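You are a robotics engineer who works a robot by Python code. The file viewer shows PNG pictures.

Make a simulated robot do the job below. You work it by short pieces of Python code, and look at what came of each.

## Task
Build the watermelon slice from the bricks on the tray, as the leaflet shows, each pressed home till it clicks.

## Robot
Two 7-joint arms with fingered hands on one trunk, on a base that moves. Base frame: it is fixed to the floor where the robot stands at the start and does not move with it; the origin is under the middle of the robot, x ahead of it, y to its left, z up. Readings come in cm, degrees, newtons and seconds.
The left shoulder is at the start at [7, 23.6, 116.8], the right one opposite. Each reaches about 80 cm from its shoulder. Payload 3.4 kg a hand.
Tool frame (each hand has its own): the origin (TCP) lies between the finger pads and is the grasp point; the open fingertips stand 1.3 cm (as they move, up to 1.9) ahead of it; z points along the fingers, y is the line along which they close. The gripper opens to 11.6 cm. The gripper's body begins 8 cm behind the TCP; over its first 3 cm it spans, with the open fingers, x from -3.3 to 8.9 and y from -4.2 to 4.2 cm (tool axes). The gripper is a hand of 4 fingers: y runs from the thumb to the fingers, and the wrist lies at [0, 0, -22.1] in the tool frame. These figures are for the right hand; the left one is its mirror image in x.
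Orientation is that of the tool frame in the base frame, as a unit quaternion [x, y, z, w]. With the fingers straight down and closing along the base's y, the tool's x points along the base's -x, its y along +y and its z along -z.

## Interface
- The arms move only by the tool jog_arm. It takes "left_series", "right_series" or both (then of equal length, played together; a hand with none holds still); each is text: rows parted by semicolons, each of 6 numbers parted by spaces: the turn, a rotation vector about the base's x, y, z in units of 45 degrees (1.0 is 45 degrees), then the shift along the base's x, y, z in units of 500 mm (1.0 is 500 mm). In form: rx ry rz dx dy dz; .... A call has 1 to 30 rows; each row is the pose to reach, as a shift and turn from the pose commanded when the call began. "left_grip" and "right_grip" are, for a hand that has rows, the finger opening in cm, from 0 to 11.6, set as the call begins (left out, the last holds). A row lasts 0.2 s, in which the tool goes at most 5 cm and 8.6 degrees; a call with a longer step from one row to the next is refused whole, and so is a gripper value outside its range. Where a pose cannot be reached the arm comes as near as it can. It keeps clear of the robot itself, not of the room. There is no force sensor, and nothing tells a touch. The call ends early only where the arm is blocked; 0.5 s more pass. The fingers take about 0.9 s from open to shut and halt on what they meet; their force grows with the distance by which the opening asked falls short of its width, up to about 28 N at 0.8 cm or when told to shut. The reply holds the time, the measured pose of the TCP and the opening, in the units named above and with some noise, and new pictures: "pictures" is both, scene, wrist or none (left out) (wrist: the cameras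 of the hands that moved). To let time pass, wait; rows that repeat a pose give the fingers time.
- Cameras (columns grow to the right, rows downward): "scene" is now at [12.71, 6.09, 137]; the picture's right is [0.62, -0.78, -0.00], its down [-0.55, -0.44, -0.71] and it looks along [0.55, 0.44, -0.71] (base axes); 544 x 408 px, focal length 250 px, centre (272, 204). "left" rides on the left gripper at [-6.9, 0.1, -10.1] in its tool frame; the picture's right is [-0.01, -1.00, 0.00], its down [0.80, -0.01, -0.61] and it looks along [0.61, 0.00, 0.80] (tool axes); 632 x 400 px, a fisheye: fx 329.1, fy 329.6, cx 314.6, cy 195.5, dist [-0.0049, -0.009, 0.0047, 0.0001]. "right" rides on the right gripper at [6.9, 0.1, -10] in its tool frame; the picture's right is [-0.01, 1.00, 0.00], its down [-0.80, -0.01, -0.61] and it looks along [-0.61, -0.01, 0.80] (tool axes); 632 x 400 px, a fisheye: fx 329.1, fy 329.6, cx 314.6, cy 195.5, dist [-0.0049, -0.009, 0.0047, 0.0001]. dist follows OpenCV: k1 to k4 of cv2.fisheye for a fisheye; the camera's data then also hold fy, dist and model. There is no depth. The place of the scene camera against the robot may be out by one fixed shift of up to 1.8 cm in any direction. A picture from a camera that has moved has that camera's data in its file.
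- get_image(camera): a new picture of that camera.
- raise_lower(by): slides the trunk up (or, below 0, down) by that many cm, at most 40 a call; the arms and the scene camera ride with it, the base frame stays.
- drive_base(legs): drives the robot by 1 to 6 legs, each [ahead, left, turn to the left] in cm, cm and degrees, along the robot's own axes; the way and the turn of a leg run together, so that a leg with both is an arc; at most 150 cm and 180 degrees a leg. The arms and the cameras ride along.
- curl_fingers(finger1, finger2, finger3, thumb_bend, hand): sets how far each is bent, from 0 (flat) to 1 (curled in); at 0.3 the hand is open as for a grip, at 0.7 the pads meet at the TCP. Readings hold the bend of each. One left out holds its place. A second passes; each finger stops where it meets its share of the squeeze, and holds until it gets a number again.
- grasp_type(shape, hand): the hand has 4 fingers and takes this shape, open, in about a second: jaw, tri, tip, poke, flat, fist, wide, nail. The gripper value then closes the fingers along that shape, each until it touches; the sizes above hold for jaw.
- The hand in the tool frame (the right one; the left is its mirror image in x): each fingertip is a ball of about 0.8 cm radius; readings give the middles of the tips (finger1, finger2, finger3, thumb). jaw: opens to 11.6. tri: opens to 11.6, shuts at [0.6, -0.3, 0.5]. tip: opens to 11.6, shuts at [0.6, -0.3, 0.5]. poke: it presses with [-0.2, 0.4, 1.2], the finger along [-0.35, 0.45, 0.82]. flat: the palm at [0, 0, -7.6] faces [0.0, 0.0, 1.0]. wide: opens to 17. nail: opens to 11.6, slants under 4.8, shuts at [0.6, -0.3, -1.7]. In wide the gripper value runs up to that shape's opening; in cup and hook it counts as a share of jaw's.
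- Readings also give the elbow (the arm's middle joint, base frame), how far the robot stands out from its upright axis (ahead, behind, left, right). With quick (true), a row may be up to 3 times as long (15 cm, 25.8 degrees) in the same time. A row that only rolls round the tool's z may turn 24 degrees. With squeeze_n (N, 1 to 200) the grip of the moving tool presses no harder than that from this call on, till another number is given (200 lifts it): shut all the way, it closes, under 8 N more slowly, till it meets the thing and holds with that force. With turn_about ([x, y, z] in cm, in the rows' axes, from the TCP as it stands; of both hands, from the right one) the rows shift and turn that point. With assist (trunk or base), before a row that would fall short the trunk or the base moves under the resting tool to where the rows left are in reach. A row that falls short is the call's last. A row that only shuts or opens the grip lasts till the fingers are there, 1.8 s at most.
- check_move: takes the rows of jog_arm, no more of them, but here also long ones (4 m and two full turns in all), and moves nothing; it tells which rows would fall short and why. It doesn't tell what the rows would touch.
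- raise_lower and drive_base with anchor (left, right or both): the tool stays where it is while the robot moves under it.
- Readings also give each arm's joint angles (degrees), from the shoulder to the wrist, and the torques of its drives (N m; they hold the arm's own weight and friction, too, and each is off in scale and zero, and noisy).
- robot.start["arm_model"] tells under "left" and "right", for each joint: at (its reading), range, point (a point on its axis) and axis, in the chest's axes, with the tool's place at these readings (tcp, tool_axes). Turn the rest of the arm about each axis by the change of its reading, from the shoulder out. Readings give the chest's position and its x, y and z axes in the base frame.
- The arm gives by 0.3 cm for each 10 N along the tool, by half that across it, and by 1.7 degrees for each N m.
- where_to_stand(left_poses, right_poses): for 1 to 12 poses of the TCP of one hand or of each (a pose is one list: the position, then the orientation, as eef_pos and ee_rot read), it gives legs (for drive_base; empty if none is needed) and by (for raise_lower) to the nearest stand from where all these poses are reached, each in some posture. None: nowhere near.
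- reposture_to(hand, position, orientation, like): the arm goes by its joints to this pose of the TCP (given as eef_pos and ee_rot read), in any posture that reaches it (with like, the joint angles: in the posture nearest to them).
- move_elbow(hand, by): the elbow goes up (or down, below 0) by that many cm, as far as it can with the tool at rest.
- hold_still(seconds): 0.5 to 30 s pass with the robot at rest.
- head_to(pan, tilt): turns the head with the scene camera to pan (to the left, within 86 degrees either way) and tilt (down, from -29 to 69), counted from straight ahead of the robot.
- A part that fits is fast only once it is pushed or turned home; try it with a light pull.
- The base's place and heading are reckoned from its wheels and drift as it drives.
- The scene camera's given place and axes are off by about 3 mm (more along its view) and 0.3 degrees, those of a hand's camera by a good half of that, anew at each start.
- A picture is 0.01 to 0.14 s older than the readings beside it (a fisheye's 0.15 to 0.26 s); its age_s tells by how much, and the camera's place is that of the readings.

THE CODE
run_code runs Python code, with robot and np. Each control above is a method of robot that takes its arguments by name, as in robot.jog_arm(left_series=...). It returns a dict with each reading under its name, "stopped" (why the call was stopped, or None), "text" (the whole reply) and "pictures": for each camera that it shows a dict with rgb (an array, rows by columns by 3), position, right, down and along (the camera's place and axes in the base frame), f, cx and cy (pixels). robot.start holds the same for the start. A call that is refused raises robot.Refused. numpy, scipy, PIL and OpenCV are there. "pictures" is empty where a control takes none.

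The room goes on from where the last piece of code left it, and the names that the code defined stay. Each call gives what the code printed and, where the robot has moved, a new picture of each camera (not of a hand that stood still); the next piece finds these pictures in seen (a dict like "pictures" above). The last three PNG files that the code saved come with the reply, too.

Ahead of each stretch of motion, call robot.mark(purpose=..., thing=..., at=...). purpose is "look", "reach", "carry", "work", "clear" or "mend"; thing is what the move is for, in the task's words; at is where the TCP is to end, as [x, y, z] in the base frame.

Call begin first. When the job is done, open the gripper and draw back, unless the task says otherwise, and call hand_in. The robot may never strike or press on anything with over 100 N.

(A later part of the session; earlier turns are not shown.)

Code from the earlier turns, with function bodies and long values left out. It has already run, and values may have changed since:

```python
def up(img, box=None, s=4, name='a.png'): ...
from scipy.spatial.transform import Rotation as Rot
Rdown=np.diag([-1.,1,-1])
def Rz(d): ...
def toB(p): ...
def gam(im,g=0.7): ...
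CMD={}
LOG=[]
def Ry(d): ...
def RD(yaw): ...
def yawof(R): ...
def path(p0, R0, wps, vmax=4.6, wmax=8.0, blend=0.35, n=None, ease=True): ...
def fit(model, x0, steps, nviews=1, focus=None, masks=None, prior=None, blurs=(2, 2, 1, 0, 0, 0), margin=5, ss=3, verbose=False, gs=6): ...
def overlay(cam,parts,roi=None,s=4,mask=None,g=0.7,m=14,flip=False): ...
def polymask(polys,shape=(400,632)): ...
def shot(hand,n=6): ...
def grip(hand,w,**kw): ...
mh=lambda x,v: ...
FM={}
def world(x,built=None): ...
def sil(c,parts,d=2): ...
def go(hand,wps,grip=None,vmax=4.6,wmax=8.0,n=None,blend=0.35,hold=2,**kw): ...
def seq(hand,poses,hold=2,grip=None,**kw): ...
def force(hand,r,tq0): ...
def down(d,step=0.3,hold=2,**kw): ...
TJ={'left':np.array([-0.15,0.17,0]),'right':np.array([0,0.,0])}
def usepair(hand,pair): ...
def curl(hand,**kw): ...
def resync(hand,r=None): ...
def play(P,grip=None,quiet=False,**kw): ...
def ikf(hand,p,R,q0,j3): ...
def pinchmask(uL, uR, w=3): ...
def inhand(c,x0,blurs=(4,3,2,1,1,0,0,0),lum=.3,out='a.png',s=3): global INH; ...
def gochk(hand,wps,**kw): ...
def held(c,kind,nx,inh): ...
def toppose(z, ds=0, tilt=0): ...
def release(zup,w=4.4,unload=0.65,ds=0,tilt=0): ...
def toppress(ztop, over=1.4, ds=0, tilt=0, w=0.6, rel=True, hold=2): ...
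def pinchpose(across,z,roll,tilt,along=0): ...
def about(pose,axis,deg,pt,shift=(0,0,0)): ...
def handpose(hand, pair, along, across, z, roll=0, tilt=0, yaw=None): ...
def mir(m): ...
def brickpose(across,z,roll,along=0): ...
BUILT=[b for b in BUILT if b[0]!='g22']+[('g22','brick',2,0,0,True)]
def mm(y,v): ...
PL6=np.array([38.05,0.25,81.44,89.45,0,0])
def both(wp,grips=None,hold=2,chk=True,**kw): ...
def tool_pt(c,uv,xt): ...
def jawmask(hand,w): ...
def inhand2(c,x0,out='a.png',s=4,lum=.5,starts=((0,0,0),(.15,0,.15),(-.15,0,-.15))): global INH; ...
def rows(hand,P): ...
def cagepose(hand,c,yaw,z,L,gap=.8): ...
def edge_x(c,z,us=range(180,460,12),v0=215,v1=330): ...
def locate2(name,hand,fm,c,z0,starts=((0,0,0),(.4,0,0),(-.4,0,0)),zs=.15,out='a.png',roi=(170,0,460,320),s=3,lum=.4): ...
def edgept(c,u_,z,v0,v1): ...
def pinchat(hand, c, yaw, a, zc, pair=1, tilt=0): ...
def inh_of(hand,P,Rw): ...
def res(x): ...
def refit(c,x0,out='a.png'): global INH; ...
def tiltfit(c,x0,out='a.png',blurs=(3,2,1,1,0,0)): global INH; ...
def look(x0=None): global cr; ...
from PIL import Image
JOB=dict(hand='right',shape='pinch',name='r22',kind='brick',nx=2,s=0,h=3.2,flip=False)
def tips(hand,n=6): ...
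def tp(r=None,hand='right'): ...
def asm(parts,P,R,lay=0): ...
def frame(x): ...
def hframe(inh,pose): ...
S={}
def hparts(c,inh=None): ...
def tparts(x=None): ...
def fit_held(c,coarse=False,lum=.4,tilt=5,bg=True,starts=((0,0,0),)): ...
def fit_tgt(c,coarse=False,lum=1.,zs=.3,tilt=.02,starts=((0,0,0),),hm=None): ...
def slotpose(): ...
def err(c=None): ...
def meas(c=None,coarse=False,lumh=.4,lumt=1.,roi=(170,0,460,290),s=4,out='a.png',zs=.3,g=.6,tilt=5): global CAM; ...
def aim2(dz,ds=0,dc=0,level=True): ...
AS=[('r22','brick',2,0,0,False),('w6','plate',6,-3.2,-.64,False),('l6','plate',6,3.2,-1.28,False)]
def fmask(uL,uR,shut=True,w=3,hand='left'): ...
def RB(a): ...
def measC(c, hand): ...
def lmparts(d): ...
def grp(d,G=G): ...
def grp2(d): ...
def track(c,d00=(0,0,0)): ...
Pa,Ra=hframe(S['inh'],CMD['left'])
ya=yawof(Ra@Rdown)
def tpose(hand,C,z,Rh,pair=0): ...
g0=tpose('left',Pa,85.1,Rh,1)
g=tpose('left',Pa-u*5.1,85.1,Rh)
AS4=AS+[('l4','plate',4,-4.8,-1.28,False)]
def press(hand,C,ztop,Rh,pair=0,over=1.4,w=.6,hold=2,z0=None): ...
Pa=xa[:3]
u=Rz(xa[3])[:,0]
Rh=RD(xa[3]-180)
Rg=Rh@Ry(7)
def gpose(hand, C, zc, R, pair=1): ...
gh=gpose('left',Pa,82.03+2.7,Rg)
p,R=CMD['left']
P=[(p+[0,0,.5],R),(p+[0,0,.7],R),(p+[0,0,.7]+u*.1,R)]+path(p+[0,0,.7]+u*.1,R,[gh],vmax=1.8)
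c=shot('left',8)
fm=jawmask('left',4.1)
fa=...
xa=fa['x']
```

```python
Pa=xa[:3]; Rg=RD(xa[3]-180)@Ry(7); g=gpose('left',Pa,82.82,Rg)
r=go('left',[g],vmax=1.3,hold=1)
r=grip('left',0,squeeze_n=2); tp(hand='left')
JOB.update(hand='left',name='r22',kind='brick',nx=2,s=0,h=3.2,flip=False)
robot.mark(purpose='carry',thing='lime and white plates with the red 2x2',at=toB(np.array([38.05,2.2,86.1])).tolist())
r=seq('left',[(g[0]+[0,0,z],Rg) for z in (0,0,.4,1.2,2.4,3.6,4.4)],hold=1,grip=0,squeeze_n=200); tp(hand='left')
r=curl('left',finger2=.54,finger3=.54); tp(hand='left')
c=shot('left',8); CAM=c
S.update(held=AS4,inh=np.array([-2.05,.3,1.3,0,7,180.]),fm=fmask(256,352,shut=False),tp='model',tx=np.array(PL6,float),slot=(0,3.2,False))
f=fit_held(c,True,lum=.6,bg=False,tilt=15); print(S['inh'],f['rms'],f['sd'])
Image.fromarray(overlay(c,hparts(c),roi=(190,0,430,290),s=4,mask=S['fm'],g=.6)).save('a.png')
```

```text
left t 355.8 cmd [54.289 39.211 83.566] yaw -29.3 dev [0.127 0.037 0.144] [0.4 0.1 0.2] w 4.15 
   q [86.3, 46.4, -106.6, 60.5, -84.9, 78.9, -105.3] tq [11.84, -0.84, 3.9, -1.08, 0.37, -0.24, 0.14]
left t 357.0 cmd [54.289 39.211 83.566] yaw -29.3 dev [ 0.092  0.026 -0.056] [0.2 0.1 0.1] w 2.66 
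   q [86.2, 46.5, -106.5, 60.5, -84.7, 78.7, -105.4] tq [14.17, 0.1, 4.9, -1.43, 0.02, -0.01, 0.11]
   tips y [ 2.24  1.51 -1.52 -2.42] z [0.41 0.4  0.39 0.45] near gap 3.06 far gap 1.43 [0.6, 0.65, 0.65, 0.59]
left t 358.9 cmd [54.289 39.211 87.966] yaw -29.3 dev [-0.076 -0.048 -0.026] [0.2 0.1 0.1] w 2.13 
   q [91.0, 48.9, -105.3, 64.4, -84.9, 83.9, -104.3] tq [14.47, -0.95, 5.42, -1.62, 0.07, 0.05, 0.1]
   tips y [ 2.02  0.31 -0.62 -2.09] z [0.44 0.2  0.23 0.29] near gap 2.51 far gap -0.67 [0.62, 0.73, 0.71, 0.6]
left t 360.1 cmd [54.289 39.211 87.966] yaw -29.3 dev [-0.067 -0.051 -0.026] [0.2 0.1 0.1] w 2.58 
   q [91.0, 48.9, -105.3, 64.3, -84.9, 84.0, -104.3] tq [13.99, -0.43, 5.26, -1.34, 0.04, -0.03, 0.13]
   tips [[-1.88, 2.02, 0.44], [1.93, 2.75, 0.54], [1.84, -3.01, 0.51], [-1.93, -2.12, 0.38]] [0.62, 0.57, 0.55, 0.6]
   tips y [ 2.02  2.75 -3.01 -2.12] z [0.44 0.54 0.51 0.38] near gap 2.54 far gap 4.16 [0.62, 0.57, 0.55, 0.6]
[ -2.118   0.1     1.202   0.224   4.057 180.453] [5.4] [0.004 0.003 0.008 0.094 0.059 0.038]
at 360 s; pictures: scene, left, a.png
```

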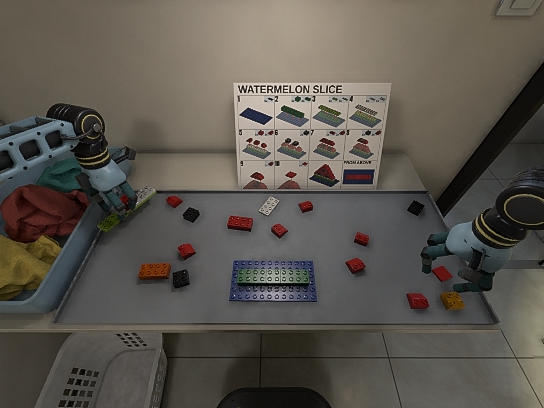

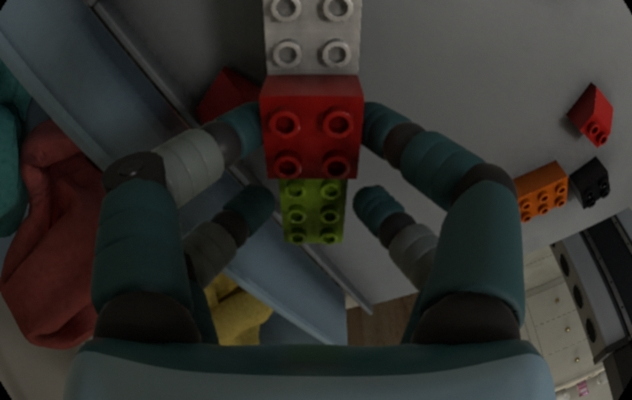

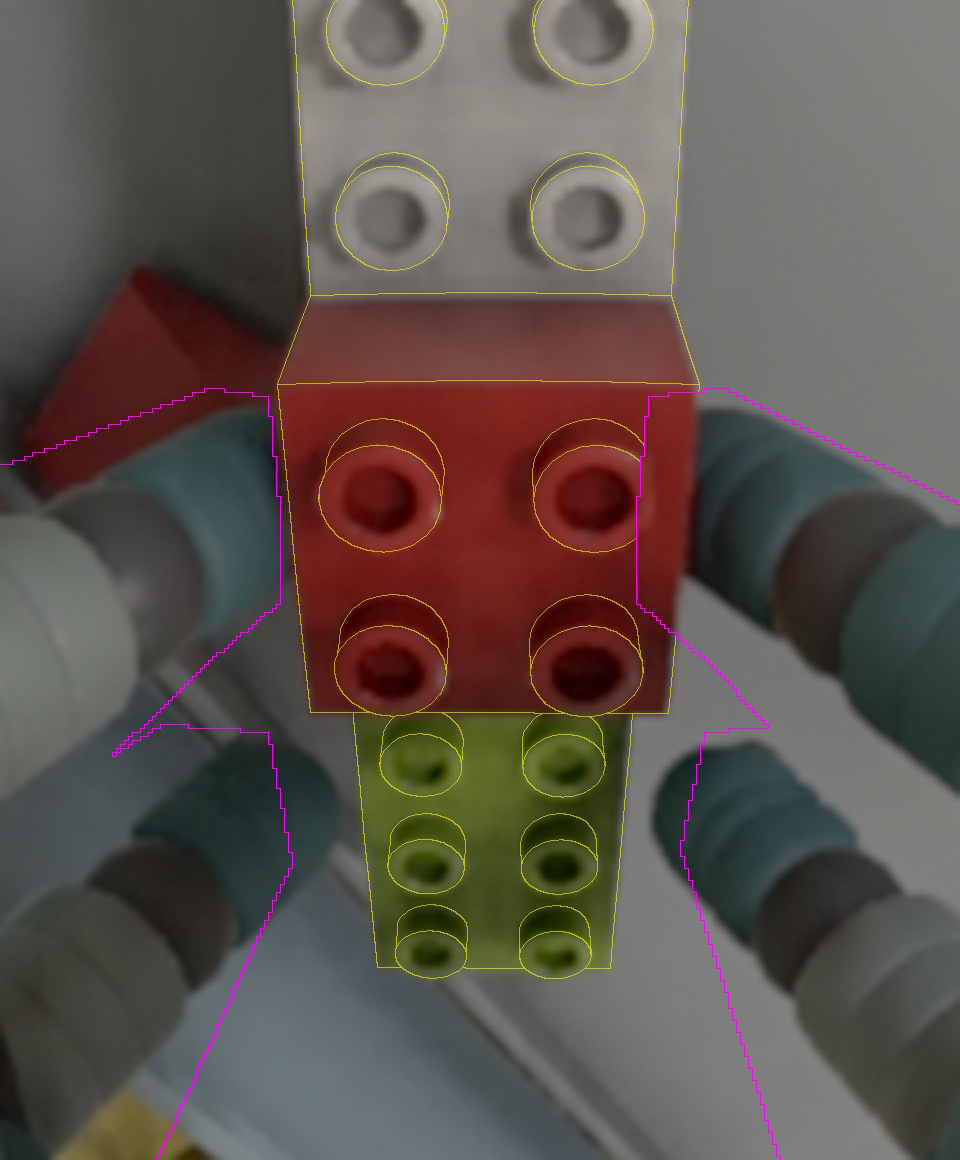

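```python
S['fm']=fmask(262,360,shut=False)|polymask([[(240,183),(268,183),(277,205),(262,225),(228,290),(200,290)],[(385,183),(358,183),(351,205),(362,225),(385,270),(410,270)]])
g=aim2(1.5,level=False); print(g[0],yawof(g[1]))
p,R=CMD['left']
r=gochk('left',[(p+[-2,-4,1.2],R),(g[0]+[1,2.5,2],g[1]),g],vmax=4.2,hold=3,blend=.3); tp(hand='left')
e,a=meas(shot('left',8),coarse=True,lumh=.6,roi=(150,0,480,290),s=3,tilt=10)
```

```text
[37.98   2.279 87.489] -90.99610937231527
left t 363.6 cmd [37.98   2.279 87.489] yaw -91.0 dev [0.004 0.051 0.071] [0.1 0.  0.2] w 2.57 
   q [90.5, 19.6, -103.5, 107.0, -94.1, 81.1, -93.0] tq [11.91, 0.14, 5.92, -0.6, -0.01, -0.12, 0.1]
   tips y [ 1.88  2.75 -3.01 -2.12] z [0.45 0.54 0.51 0.38] near gap 2.40 far gap 4.16 [0.62, 0.57, 0.55, 0.6]
target [37.984  0.433 80.63  88.923] [7.9] sd [0.009 0.017 0.031 0.152] | in hand [ -2.139   0.121   1.161   0.237   3.755 180.509] [5.2] sd [0.003 0.002 0.008 0.09  0.05  0.027]
  ERR along -0.205 across -0.090 height 2.350 | roll 0.01 pitch -0.30 yaw 0.58
at 364 s; pictures: scene, left, a.png
```

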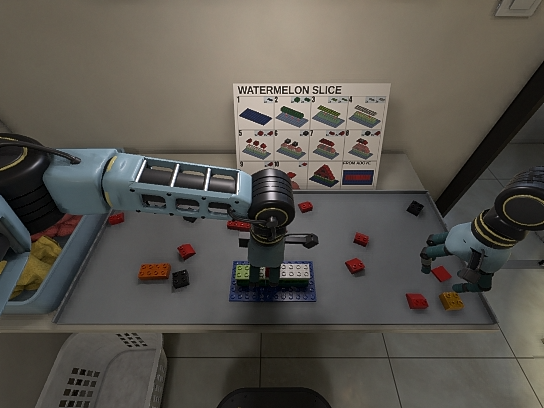

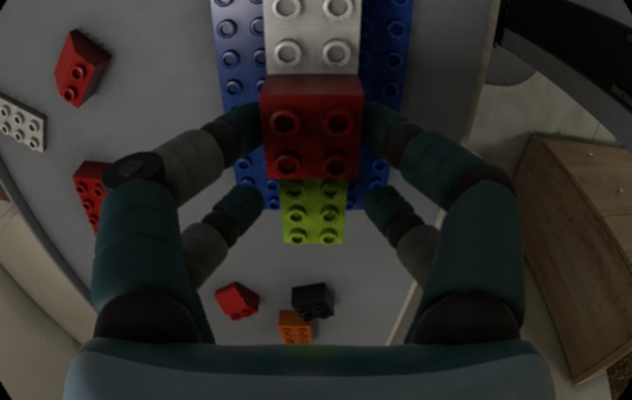

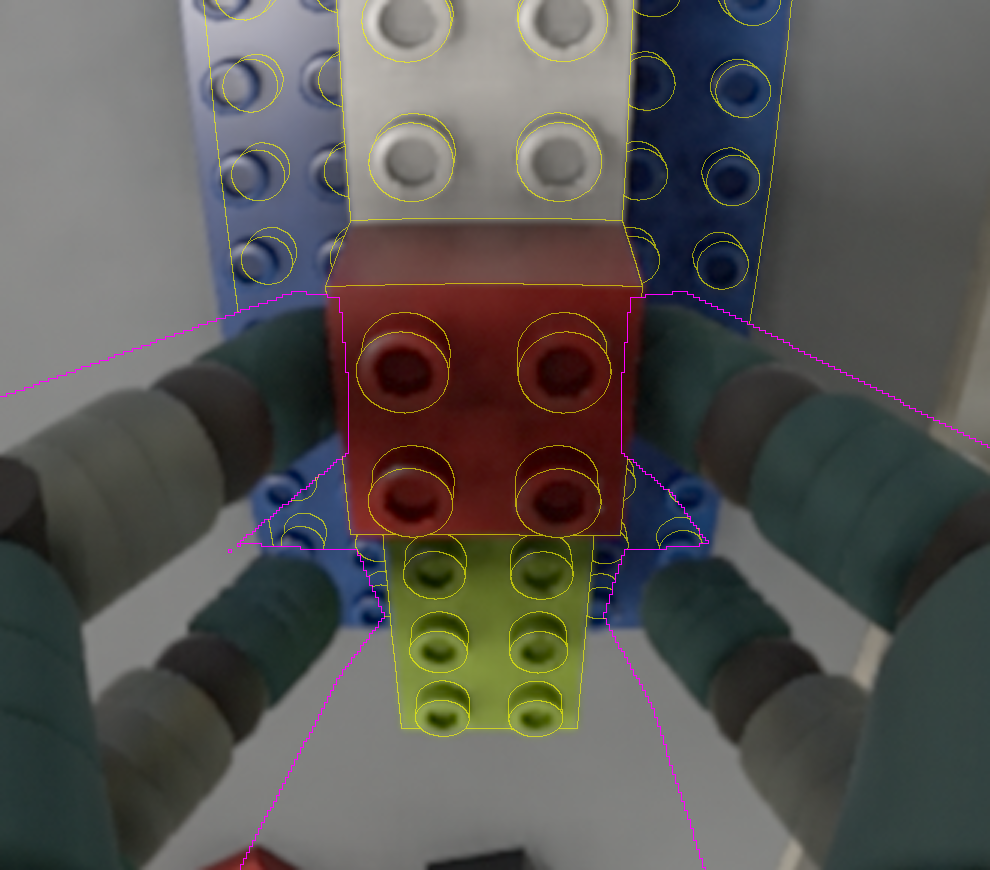

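```python
c=CAM
S['fm']=polymask([[(264,150),(262,99),(240,99),(190,120),(150,138),(110,152),(90,185),(85,300),(60,400),(200,400),(200,285),(232,250),(258,218),(268,200),(262,184),(240,181),(228,190),(210,215),(196,205),(228,172),(244,156)],
 [(358,150),(360,99),(380,99),(430,120),(500,165),(522,185),(525,300),(550,400),(415,400),(415,270),(385,240),(368,218),(361,198),(368,184),(390,181),(402,195),(415,215),(428,205),(397,168),(378,152)],[(0,340),(632,340),(632,400),(0,400)]])
S['tx']=np.array(PL6,float); res_=[]
hm=sil(c,hparts(c),3)|S['fm']
for d in ((0,0,0),(.2,0,0),(.2,.25,0),(0,.25,0),(.2,-.25,0)):
    f=fit(lambda x,v:(c,world(x)),np.r_[PL6[:4],0,0]+np.r_[d,0,0,0],[.03,.03,.05,.3,.4,.4],masks=[hm],blurs=(2,1.5,1,1,0,0,0),prior=[1,1,.1,5,.02,.02],lum=1,gs=3); res_.append((f['rms'][0],f['x'])); print(f['x'],f['rms'],f['sd'][:4])
S['tx']=min(res_,key=lambda t:t[0])[1]
Image.fromarray(overlay(c,tparts()+hparts(c),roi=(190,0,430,260),s=4,mask=S['fm'],g=.6)).save('a.png'); err()
```

```text
[38.178  0.28  81.272 89.381 -0.012  0.002] [5.6] [0.004 0.006 0.011 0.044]
[38.179  0.278 81.276 89.382 -0.013  0.001] [5.6] [0.004 0.006 0.011 0.044]
[38.179  0.278 81.278 89.386 -0.013  0.002] [5.6] [0.004 0.006 0.011 0.044]
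[38.179  0.279 81.274 89.381 -0.013  0.001] [5.6] [0.004 0.006 0.011 0.044]
[38.179  0.279 81.276 89.383 -0.013  0.001] [5.6] [0.004 0.006 0.011 0.044]
  ERR along -0.056 across 0.108 height 1.708 | roll 0.01 pitch -0.31 yaw 0.13
at 364 s; pictures: a.png
```

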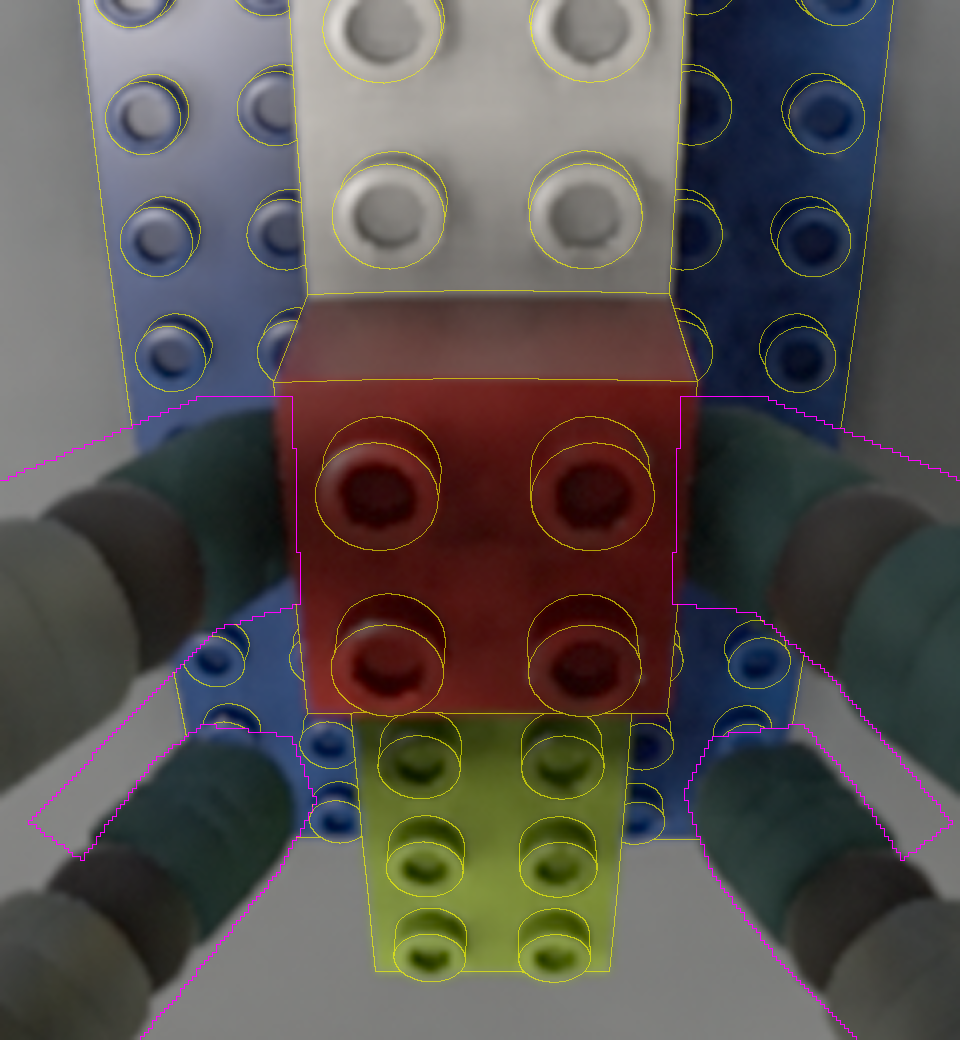

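```python
def fit_tgt(c,coarse=False,lum=1.,zs=.3,tilt=.02,starts=((0,0,0),),hm=None,gs=None):
    hm=(sil(c,hparts(c),3) if S['held'] else 0)|S['fm'] if hm is None else hm; best=None; gs=gs or (3 if S['tp']=='model' else 6)
    for d in starts:
        f=fit(lambda x,v:(c,tparts(x)),np.r_[S['tx'][:4],0,0]+np.r_[d,0,0,0],[.03,.03,.05,.3,.4,.4],masks=[hm],blurs=(3,2,1.5,1,1,0,0,0) if coarse else (1.5,1,1,0,0,0),prior=[1,1,zs,5,tilt,tilt],lum=lum,gs=gs)
        if best is None or f['rms'][0]<best['rms'][0]: best=f
    S['tx']=best['x']; return best
g=aim2(.66,level=False)
r=go('left',[(g[0]+[0,0,.4],g[1]),g],vmax=.55,hold=4); tp(hand='left')
e,a=meas(shot('left',8),lumh=.6,roi=(190,0,430,260),s=4,tilt=10)
```

```text
left t 365.0 cmd [38.094  2.341 86.429] yaw -91.1 dev [-0.038  0.052 -0.099] [0.4 0.  0.4] w 2.57 
   q [89.4, 19.3, -104.5, 106.3, -95.3, 80.1, -93.1] tq [12.46, 0.05, 6.13, -0.24, 0.03, -0.06, 0.15]
   tips y [ 1.88  2.75 -3.01 -2.12] z [0.45 0.54 0.51 0.38] near gap 2.40 far gap 4.16 [0.62, 0.57, 0.55, 0.6]
target [38.158  0.204 81.336 89.208] [5.7] sd [0.004 0.006 0.011 0.047] | in hand [ -2.14    0.12    1.155   0.229   3.768 180.505] [5.2] sd [0.003 0.002 0.008 0.091 0.05  0.027]
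  ERR along 0.073 across -0.019 height 0.601 | roll -0.01 pitch 0.00 yaw 0.17
at 365 s; pictures: scene, left, a.png
```

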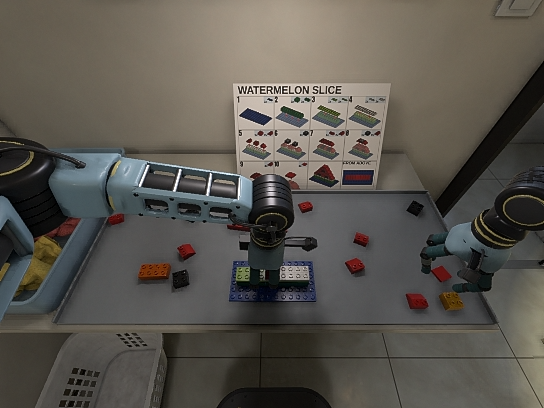

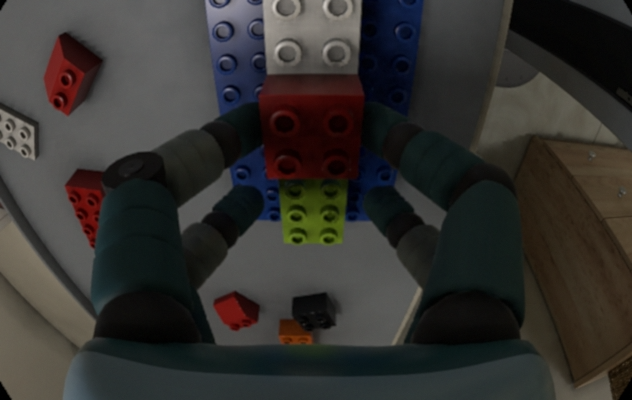

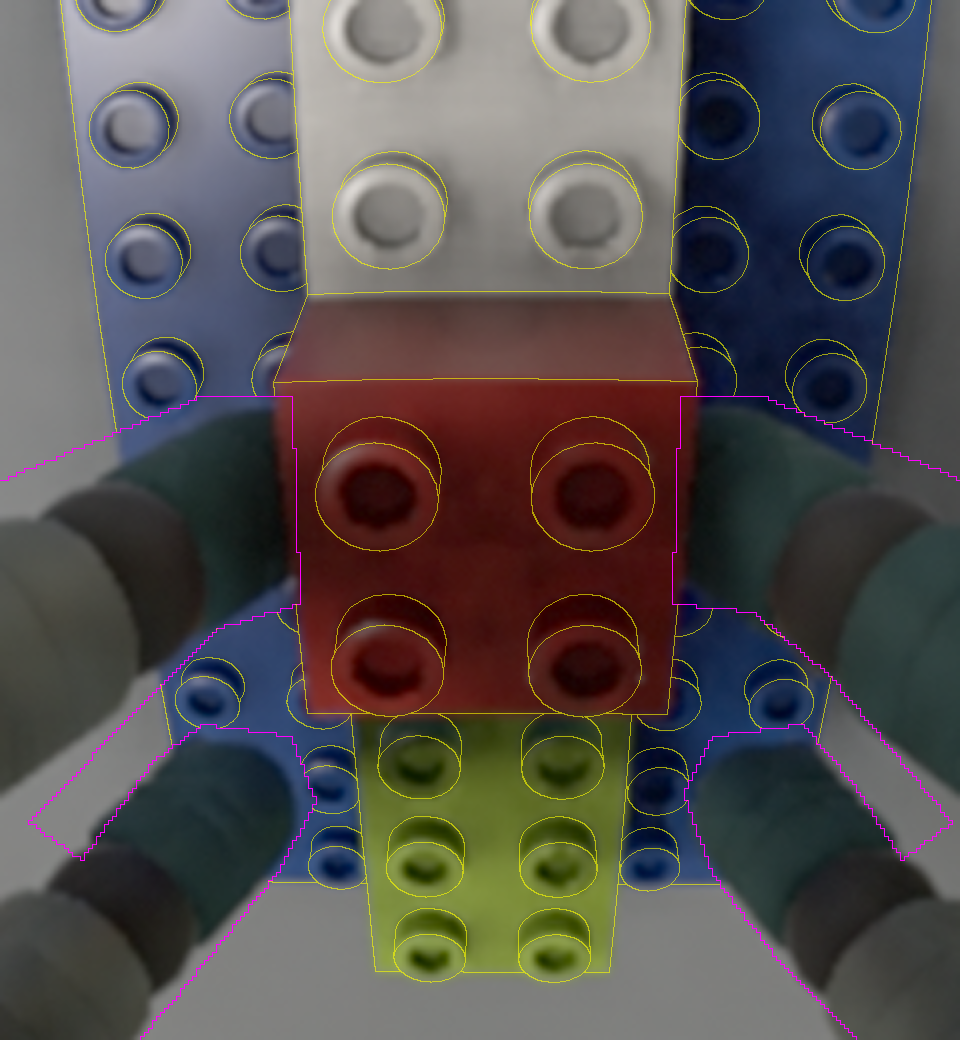

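```python
tq=np.array(LOG[-1]['left_joint torques'])
P=[aim2(z,level=False) for z in (.58,.53,.45,.35,.22,.1)]
r=seq('left',P,hold=3); tp(hand='left'); print(force('left',r,tq))
e,a=meas(shot('left',8),lumh=.6,roi=(190,0,430,260),s=4,tilt=10,zs=1)
```

```text
left t 366.9 cmd [38.08   2.268 85.929] yaw -91.3 dev [ 0.062 -0.006  0.241] [-0.  0.  0.] w 2.57 
   q [89.1, 19.5, -104.5, 106.1, -95.6, 79.5, -93.8] tq [10.56, -0.17, 4.19, -0.32, -0.12, -0.32, 0.18]
   tips y [ 1.88  2.75 -3.01 -2.12] z [0.45 0.54 0.51 0.38] near gap 2.40 far gap 4.16 [0.62, 0.57, 0.55, 0.6]
(array([-0.298,  0.693,  6.741]), np.float64(6.225320208101541))
target [38.158  0.23  81.057 89.516] [5.7] sd [0.003 0.006 0.01  0.041] | in hand [ -2.137   0.103   1.109   0.348   3.957 180.622] [5.0] sd [0.003 0.002 0.007 0.084 0.048 0.026]
  ERR along -0.025 across 0.017 height 0.426 | roll 0.12 pitch 0.20 yaw -0.19
at 367 s; pictures: scene, a.png
```

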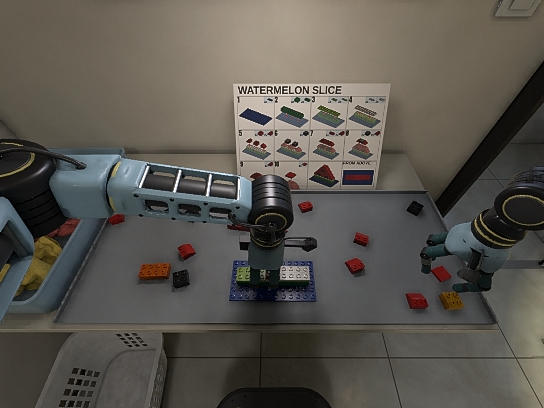

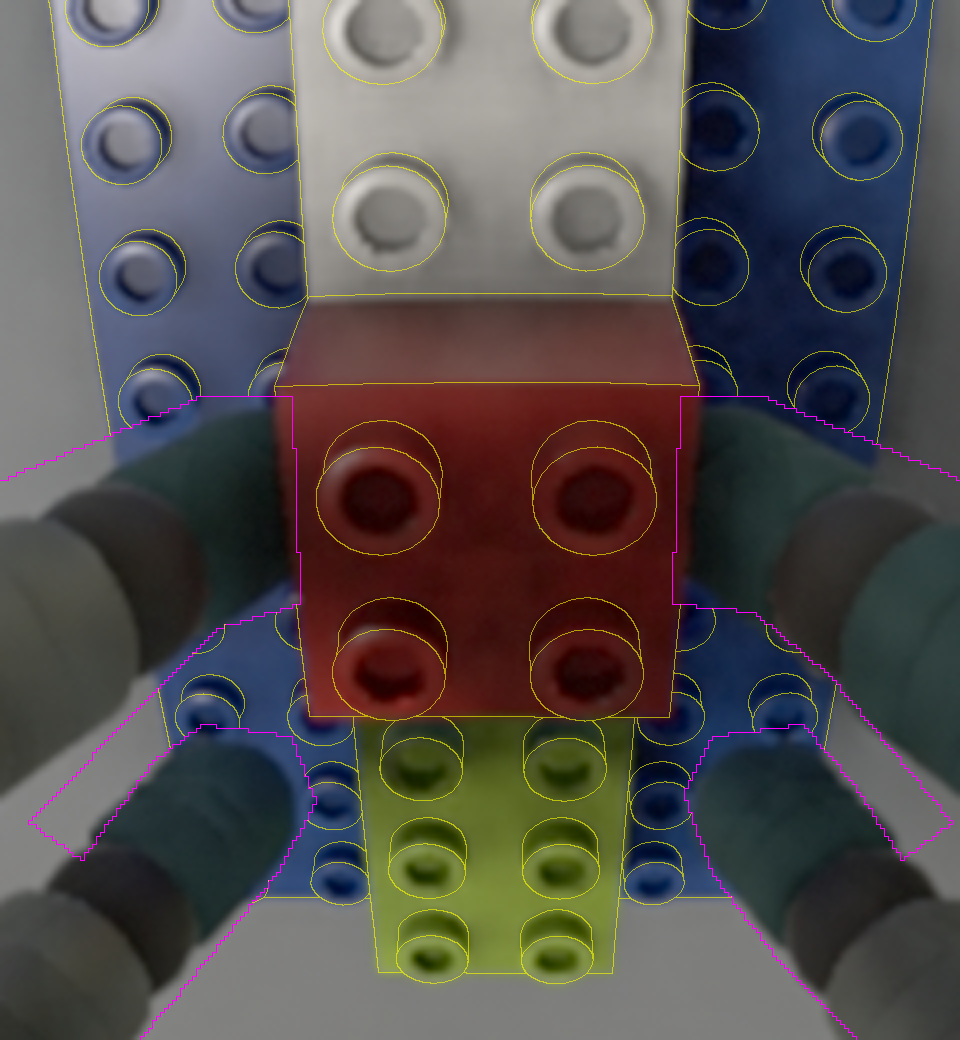

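```python
robot.mark(purpose='work',thing='lime and white plates',at=toB(aim2(0,level=False)[0]).tolist())
r=down(.55,step=.28,hold=3) if JOB['hand']=='left' else None; tp(hand='left'); print(force('left',r,tq))
e,a=meas(shot('left',8),lumh=.6,roi=(190,0,430,260),s=4,tilt=10,zs=1,coarse=True)
```

```text
left t 368.0 cmd [38.08   2.268 85.379] yaw -91.3 dev [0.025 0.047 0.661] [-0.7  0.1  0.2] w 2.54 
   q [88.8, 19.6, -104.6, 105.8, -95.8, 79.1, -94.1] tq [7.2, -0.34, 1.24, -1.15, -0.38, -0.68, 0.11]
   tips y [ 1.88  2.75 -3.01 -2.12] z [0.45 0.54 0.51 0.38] near gap 2.40 far gap 4.16 [0.63, 0.57, 0.55, 0.59]
(array([-2.026,  2.348, 18.867]), np.float64(16.47093651224381))
target [38.141  0.263 80.678 89.461] [5.8] sd [0.003 0.006 0.009 0.04 ] | in hand [ -2.113   0.086   1.02   -0.028   3.483 180.586] [4.9] sd [0.003 0.002 0.007 0.08  0.046 0.024]
  ERR along -0.038 across 0.017 height 0.345 | roll -0.26 pitch -0.25 yaw -0.18
at 368 s; pictures: scene, a.png
```

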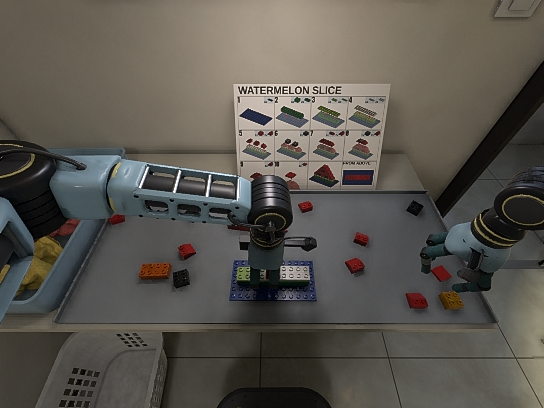

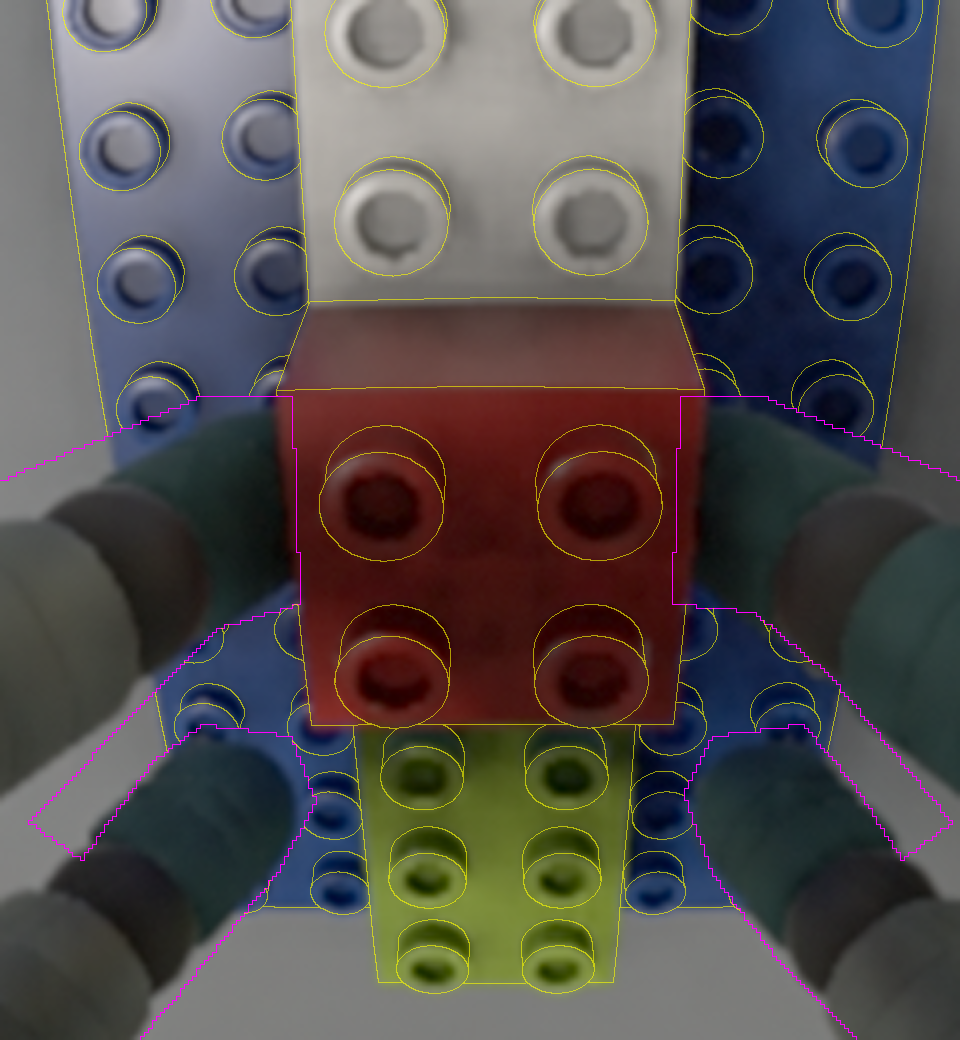

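```python
r=down(1.0,step=.34,hold=2); tp(hand='left'); print(force('left',r,tq))
S['tx'][2]-=.5; S['inh'][2]-=.3
e,a=meas(shot('left',8),lumh=.6,roi=(190,0,430,260),s=4,tilt=10,zs=1,coarse=True)
```

```text
left t 369.1 cmd [38.08   2.268 84.379] yaw -91.3 dev [0.046 0.01  0.571] [-0.4  0.   0.3] w 2.2 
   q [88.9, 19.0, -106.4, 105.3, -96.1, 77.3, -93.8] tq [7.05, -1.27, 1.3, 0.09, 0.34, -0.3, 0.12]
   tips y [ 1.67  2.75 -3.01 -1.97] z [0.31 0.54 0.51 0.37] near gap 2.04 far gap 4.16 [0.65, 0.57, 0.55, 0.6]
(array([ 1.712,  1.707, 16.247]), np.float64(16.565892007308413))
target [38.08   0.302 80.763 89.423] [6.3] sd [0.003 0.005 0.008 0.037] | in hand [ -1.999   0.024  -0.043  -0.079   3.494 180.539] [5.1] sd [0.002 0.001 0.005 0.075 0.039 0.021]
  ERR along -0.031 across 0.020 height 0.329 | roll -0.31 pitch -0.23 yaw -0.19
at 369 s; pictures: scene, left, a.png
```

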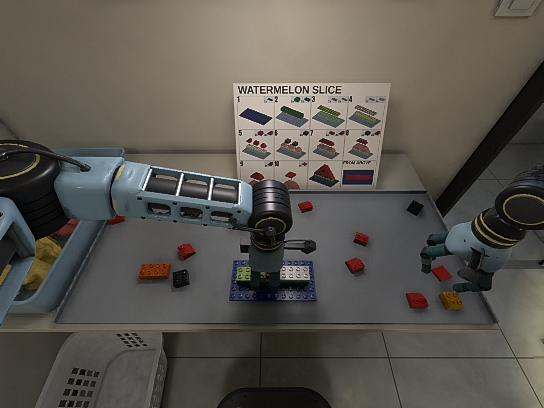

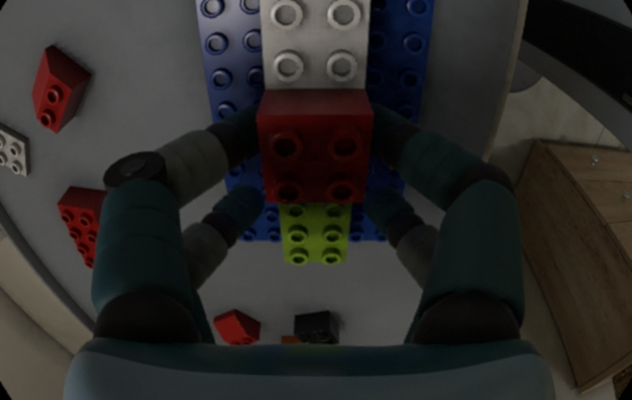

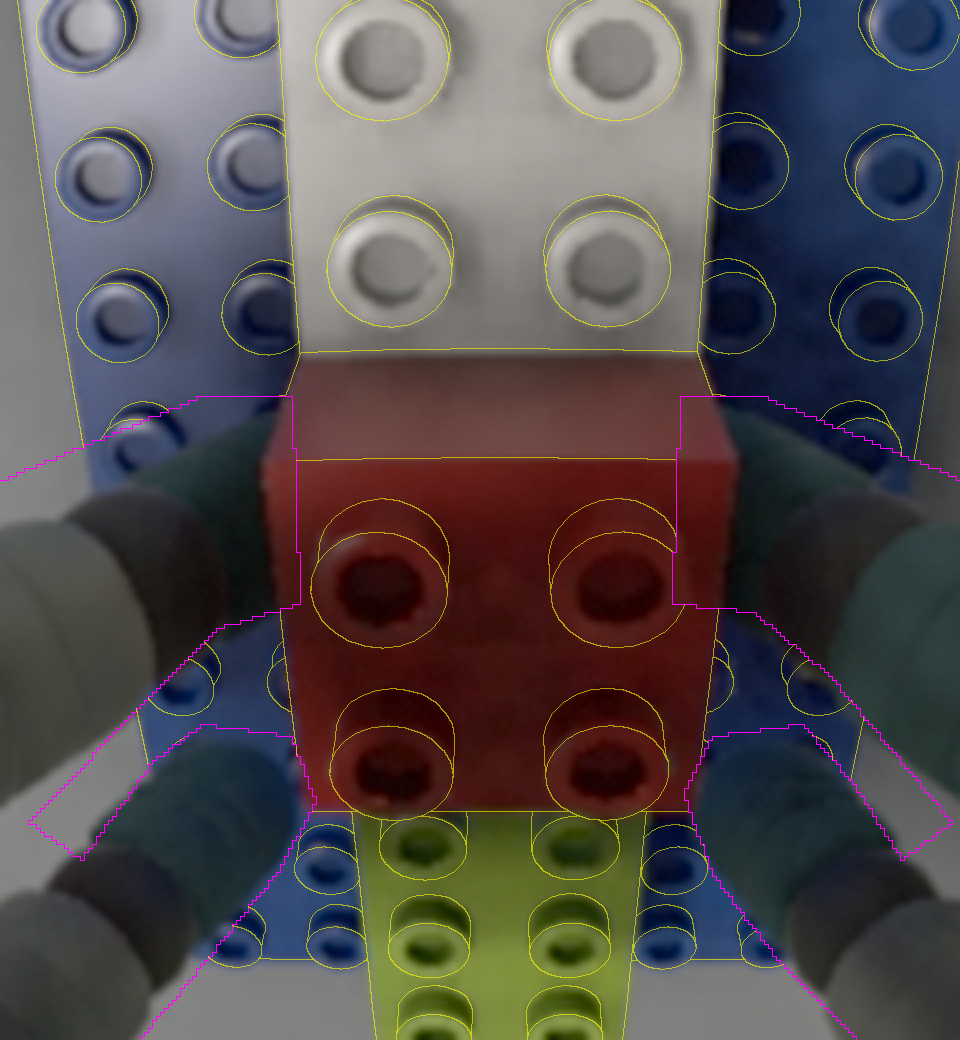

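```python
PL6=np.array([38.13,.27,81.33,89.43,0,0]); S['tx']=PL6.copy()
p,R=CMD['left']; C=PL6[:3].copy(); Rh=RD(PL6[3]-180); gt=tpose('left',C,89.3,Rh,1)
P=[(p+[0,0,.4],R),(p+[0,0,.6],R),(p+[0,0,.65],R),(p+[0,0,.9],R)]+path(p+[0,0,.9],R,[(p+[0,0,3],R),gt],vmax=1.5,blend=.15)
r=seq('left',P,hold=0,grip=4.2,quiet=True)
r=press('left',C,86.9,Rh,pair=1,over=1.7,w=.6)
c=shot('left',8); CAM=c; up(gam(c['rgb'],.6),(190,0,430,280),4,'b.png')
```

```text
left t 374.8 cmd [37.98   2.322 86.4  ] yaw -90.6 dev [0.039 0.02  1.44 ] [-1.2 -0.1  0.3] w 0.99 
   q [90.3, 23.8, -102.8, 109.2, -93.8, 76.7, -94.5] tq [0.33, -2.04, -6.15, -1.39, -0.43, -0.44, 0.1]
   force (array([-1.   ,  4.098, 39.986]), np.float64(37.58758829496976))
   tips y [ 1.04  0.53 -0.62 -1.05] z [0.36 0.32 0.3  0.31] near gap 0.49 far gap -0.45 [0.69, 0.72, 0.71, 0.66]
at 375 s; pictures: scene, left, b.png
```

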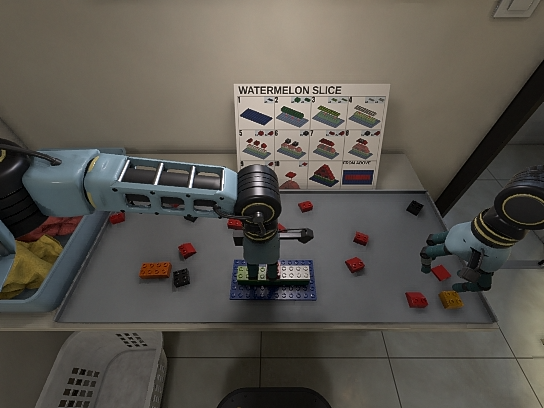

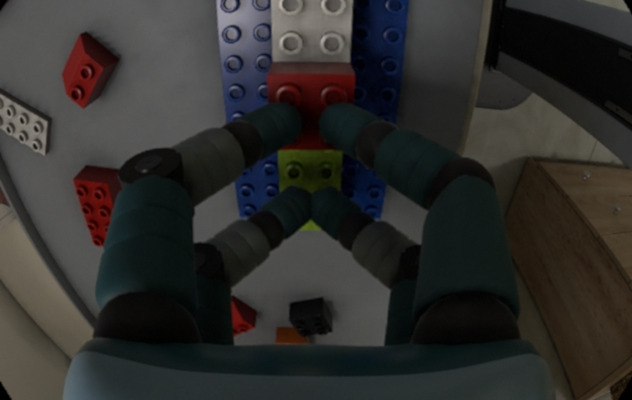

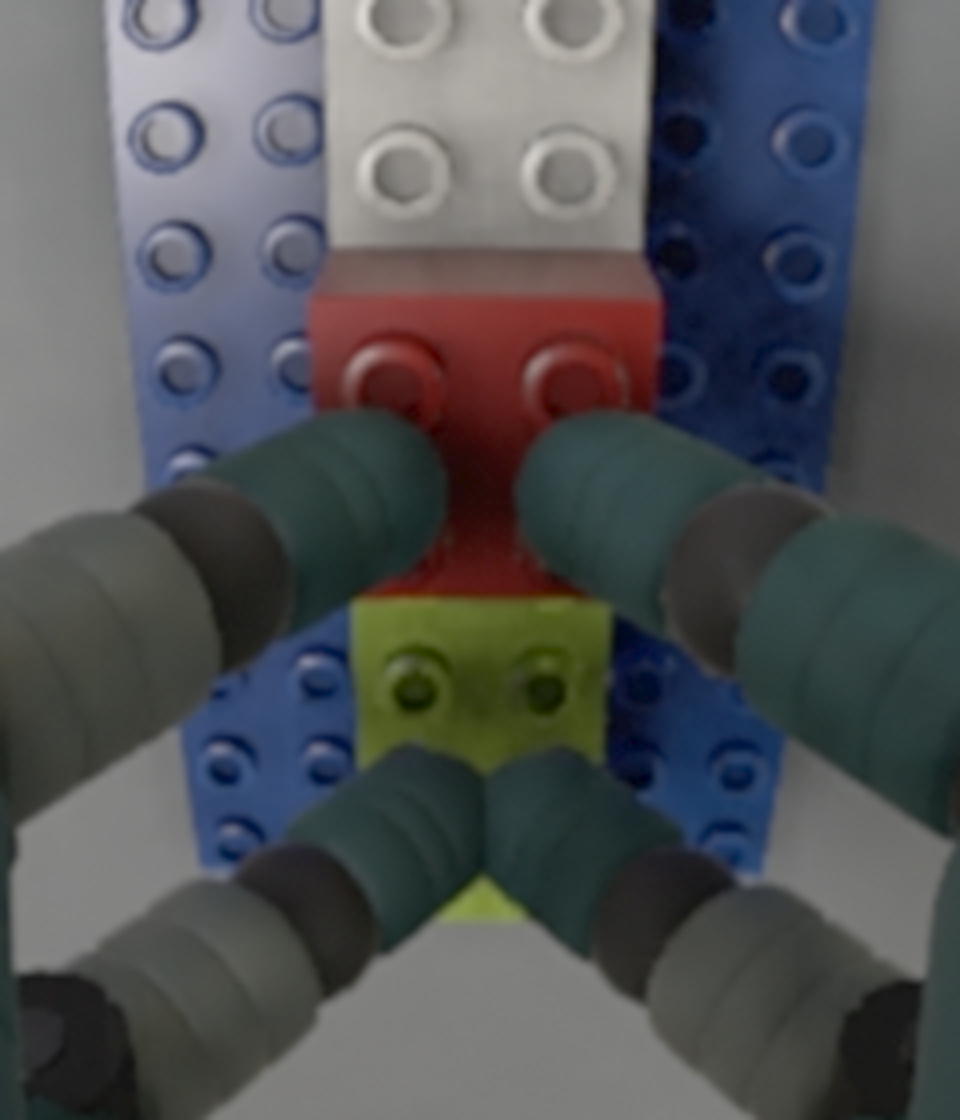

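```python
FM['left','press1']=polymask([[(304,128),(298,106),(280,99),(240,112),(190,122),(120,150),(95,185),(85,300),(60,400),(245,400),(245,268),(285,240),(298,222),(312,216),(326,222),(340,243),(380,270),(380,400),(550,400),(522,300),(520,185),(490,160),(400,122),(342,99),(324,106),(316,128),(328,144),(356,160),(374,180),(420,208),(420,243),(395,232),(360,212),(332,184),(312,190),(292,184),(262,208),(228,226),(198,238),(198,208),(246,172),(264,160),(294,142)],[(0,340),(632,340),(632,400),(0,400)]])
ASM=[(n,k,nx,s,h+3.2,fl) for n,k,nx,s,h,fl in AS4]
def gapfit(c,fm,new,pl,g0=.2,tilt=1.5,lum=1.,out='a.png',roi=(190,0,430,280),s=4,ptilt=1.,starts=(0,),gs=3,lat=.02):
    def parts(x):
        P=world(x[:6],BUILT+new); Rw=P[0]['R']; n=len(new); o=np.mean([q['p'] for q in P[-n:]],0); Q=Rw@Rot.from_rotvec(np.radians([x[7],x[8],0])).as_matrix()@Rw.T
        for q in P[-n:]: q['p']=o+Q@(q['p']-o)+Rw@[x[9],x[10],x[6]]; q['R']=Q@q['R']
        return P
    best=None
    for dz in starts:
        f=fit(lambda x,v:(c,parts(x)),np.r_[pl[:2],pl[2]+dz,pl[3],pl[4],pl[5],g0,0,0,0,0],[.03,.03,.05,.3,.4,.4,.05,.5,.4,.03,.03],masks=[fm],blurs=(3,2,1.5,1,1,0,0,0),prior=[1,1,1,3,tilt,tilt,1,ptilt,ptilt,lat,lat],lum=lum,gs=gs)
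        if best is None or f['rms'][0]<best['rms'][0]: best=f
    f=best; x=f['x']; print('plate',x[:6],'gap %.3f +- %.3f roll %.2f pitch %.2f along %.2f across %.2f'%(x[6],f['sd'][6],*x[7:]),f['rms'])
    if out: Image.fromarray(overlay(c,parts(x),roi=roi,s=s,mask=fm,g=.6)).save(out)
    return x
x=gapfit(c,FM['left','press1'],ASM,np.r_[PL6[:2],PL6[2]-1.44,PL6[3],1.2,0],starts=(0,-.2,.2))
```

```text
plate [38.192  0.349 79.812 89.255  0.779 -0.071] gap 0.228 +- 0.021 roll -0.41 pitch 0.03 along -0.01 across 0.03 [7.6]
at 375 s; pictures: a.png
```

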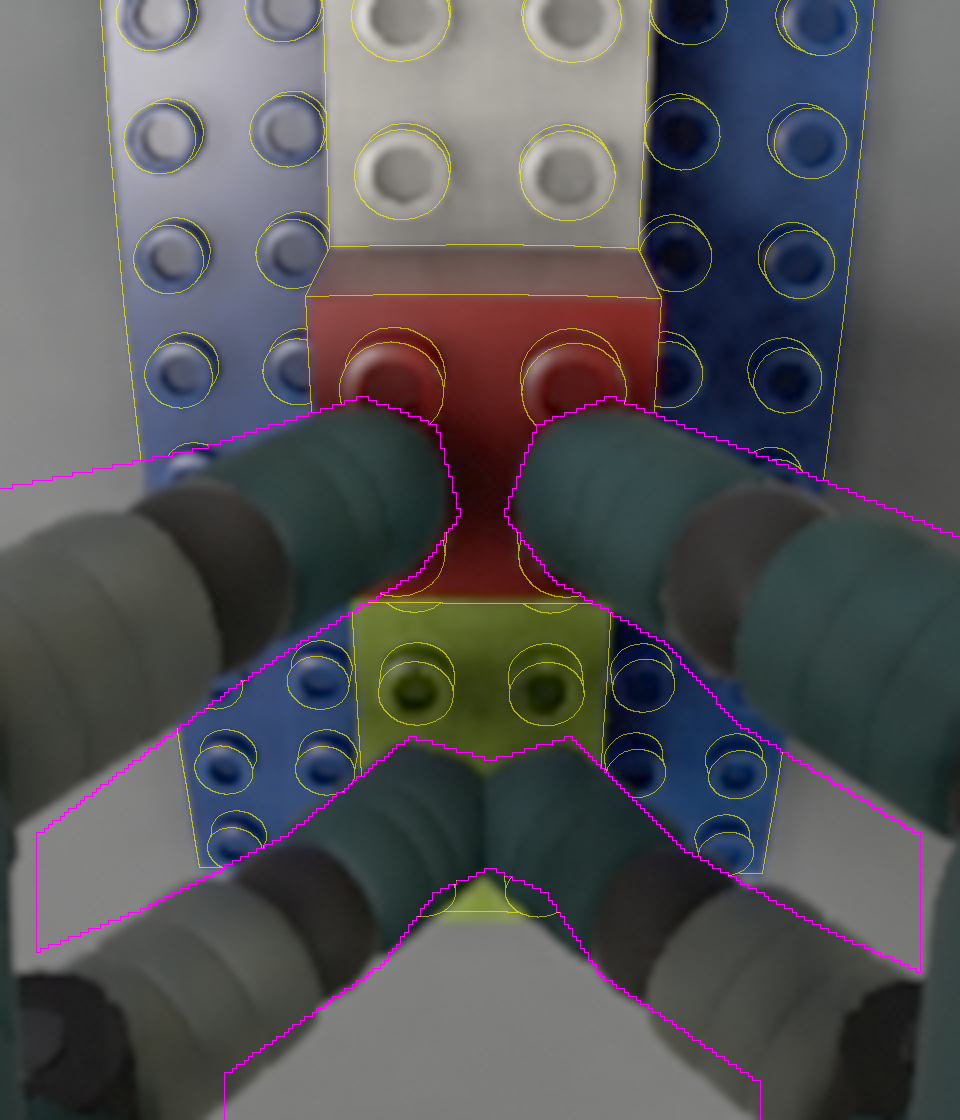

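```python
tq=np.array(LOG[-2]['left_joint torques'])
r=down(.5,step=.25,hold=2); tp(hand='left'); print(force('left',r,tq))
c=shot('left',8); CAM=c
x=gapfit(c,FM['left','press1'],ASM,x[:6]-[0,0,.42,0,0,0],g0=.15,starts=(0,-.15,.15))
```

```text
left t 375.8 cmd [37.98   2.322 85.9  ] yaw -90.6 dev [-0.023 -0.014  1.9  ] [-1.5 -0.5  0.4] w 1.21 
   q [90.1, 23.9, -102.9, 109.3, -94.3, 76.3, -94.3] tq [-3.6, -1.88, -9.45, -1.27, -0.12, -0.47, 0.02]
   tips y [ 1.08  0.53 -0.46 -1.12] z [0.17 0.32 0.21 0.21] near gap 0.60 far gap -0.61 [0.69, 0.72, 0.72, 0.65]
(array([-0.138,  4.161, 50.733]), np.float64(48.83612305012377))
plate [38.178  0.359 79.437 89.126  0.933  0.118] gap 0.164 +- 0.022 roll 0.07 pitch 0.19 along -0.01 across 0.02 [7.6]
at 376 s; pictures: scene, a.png
```

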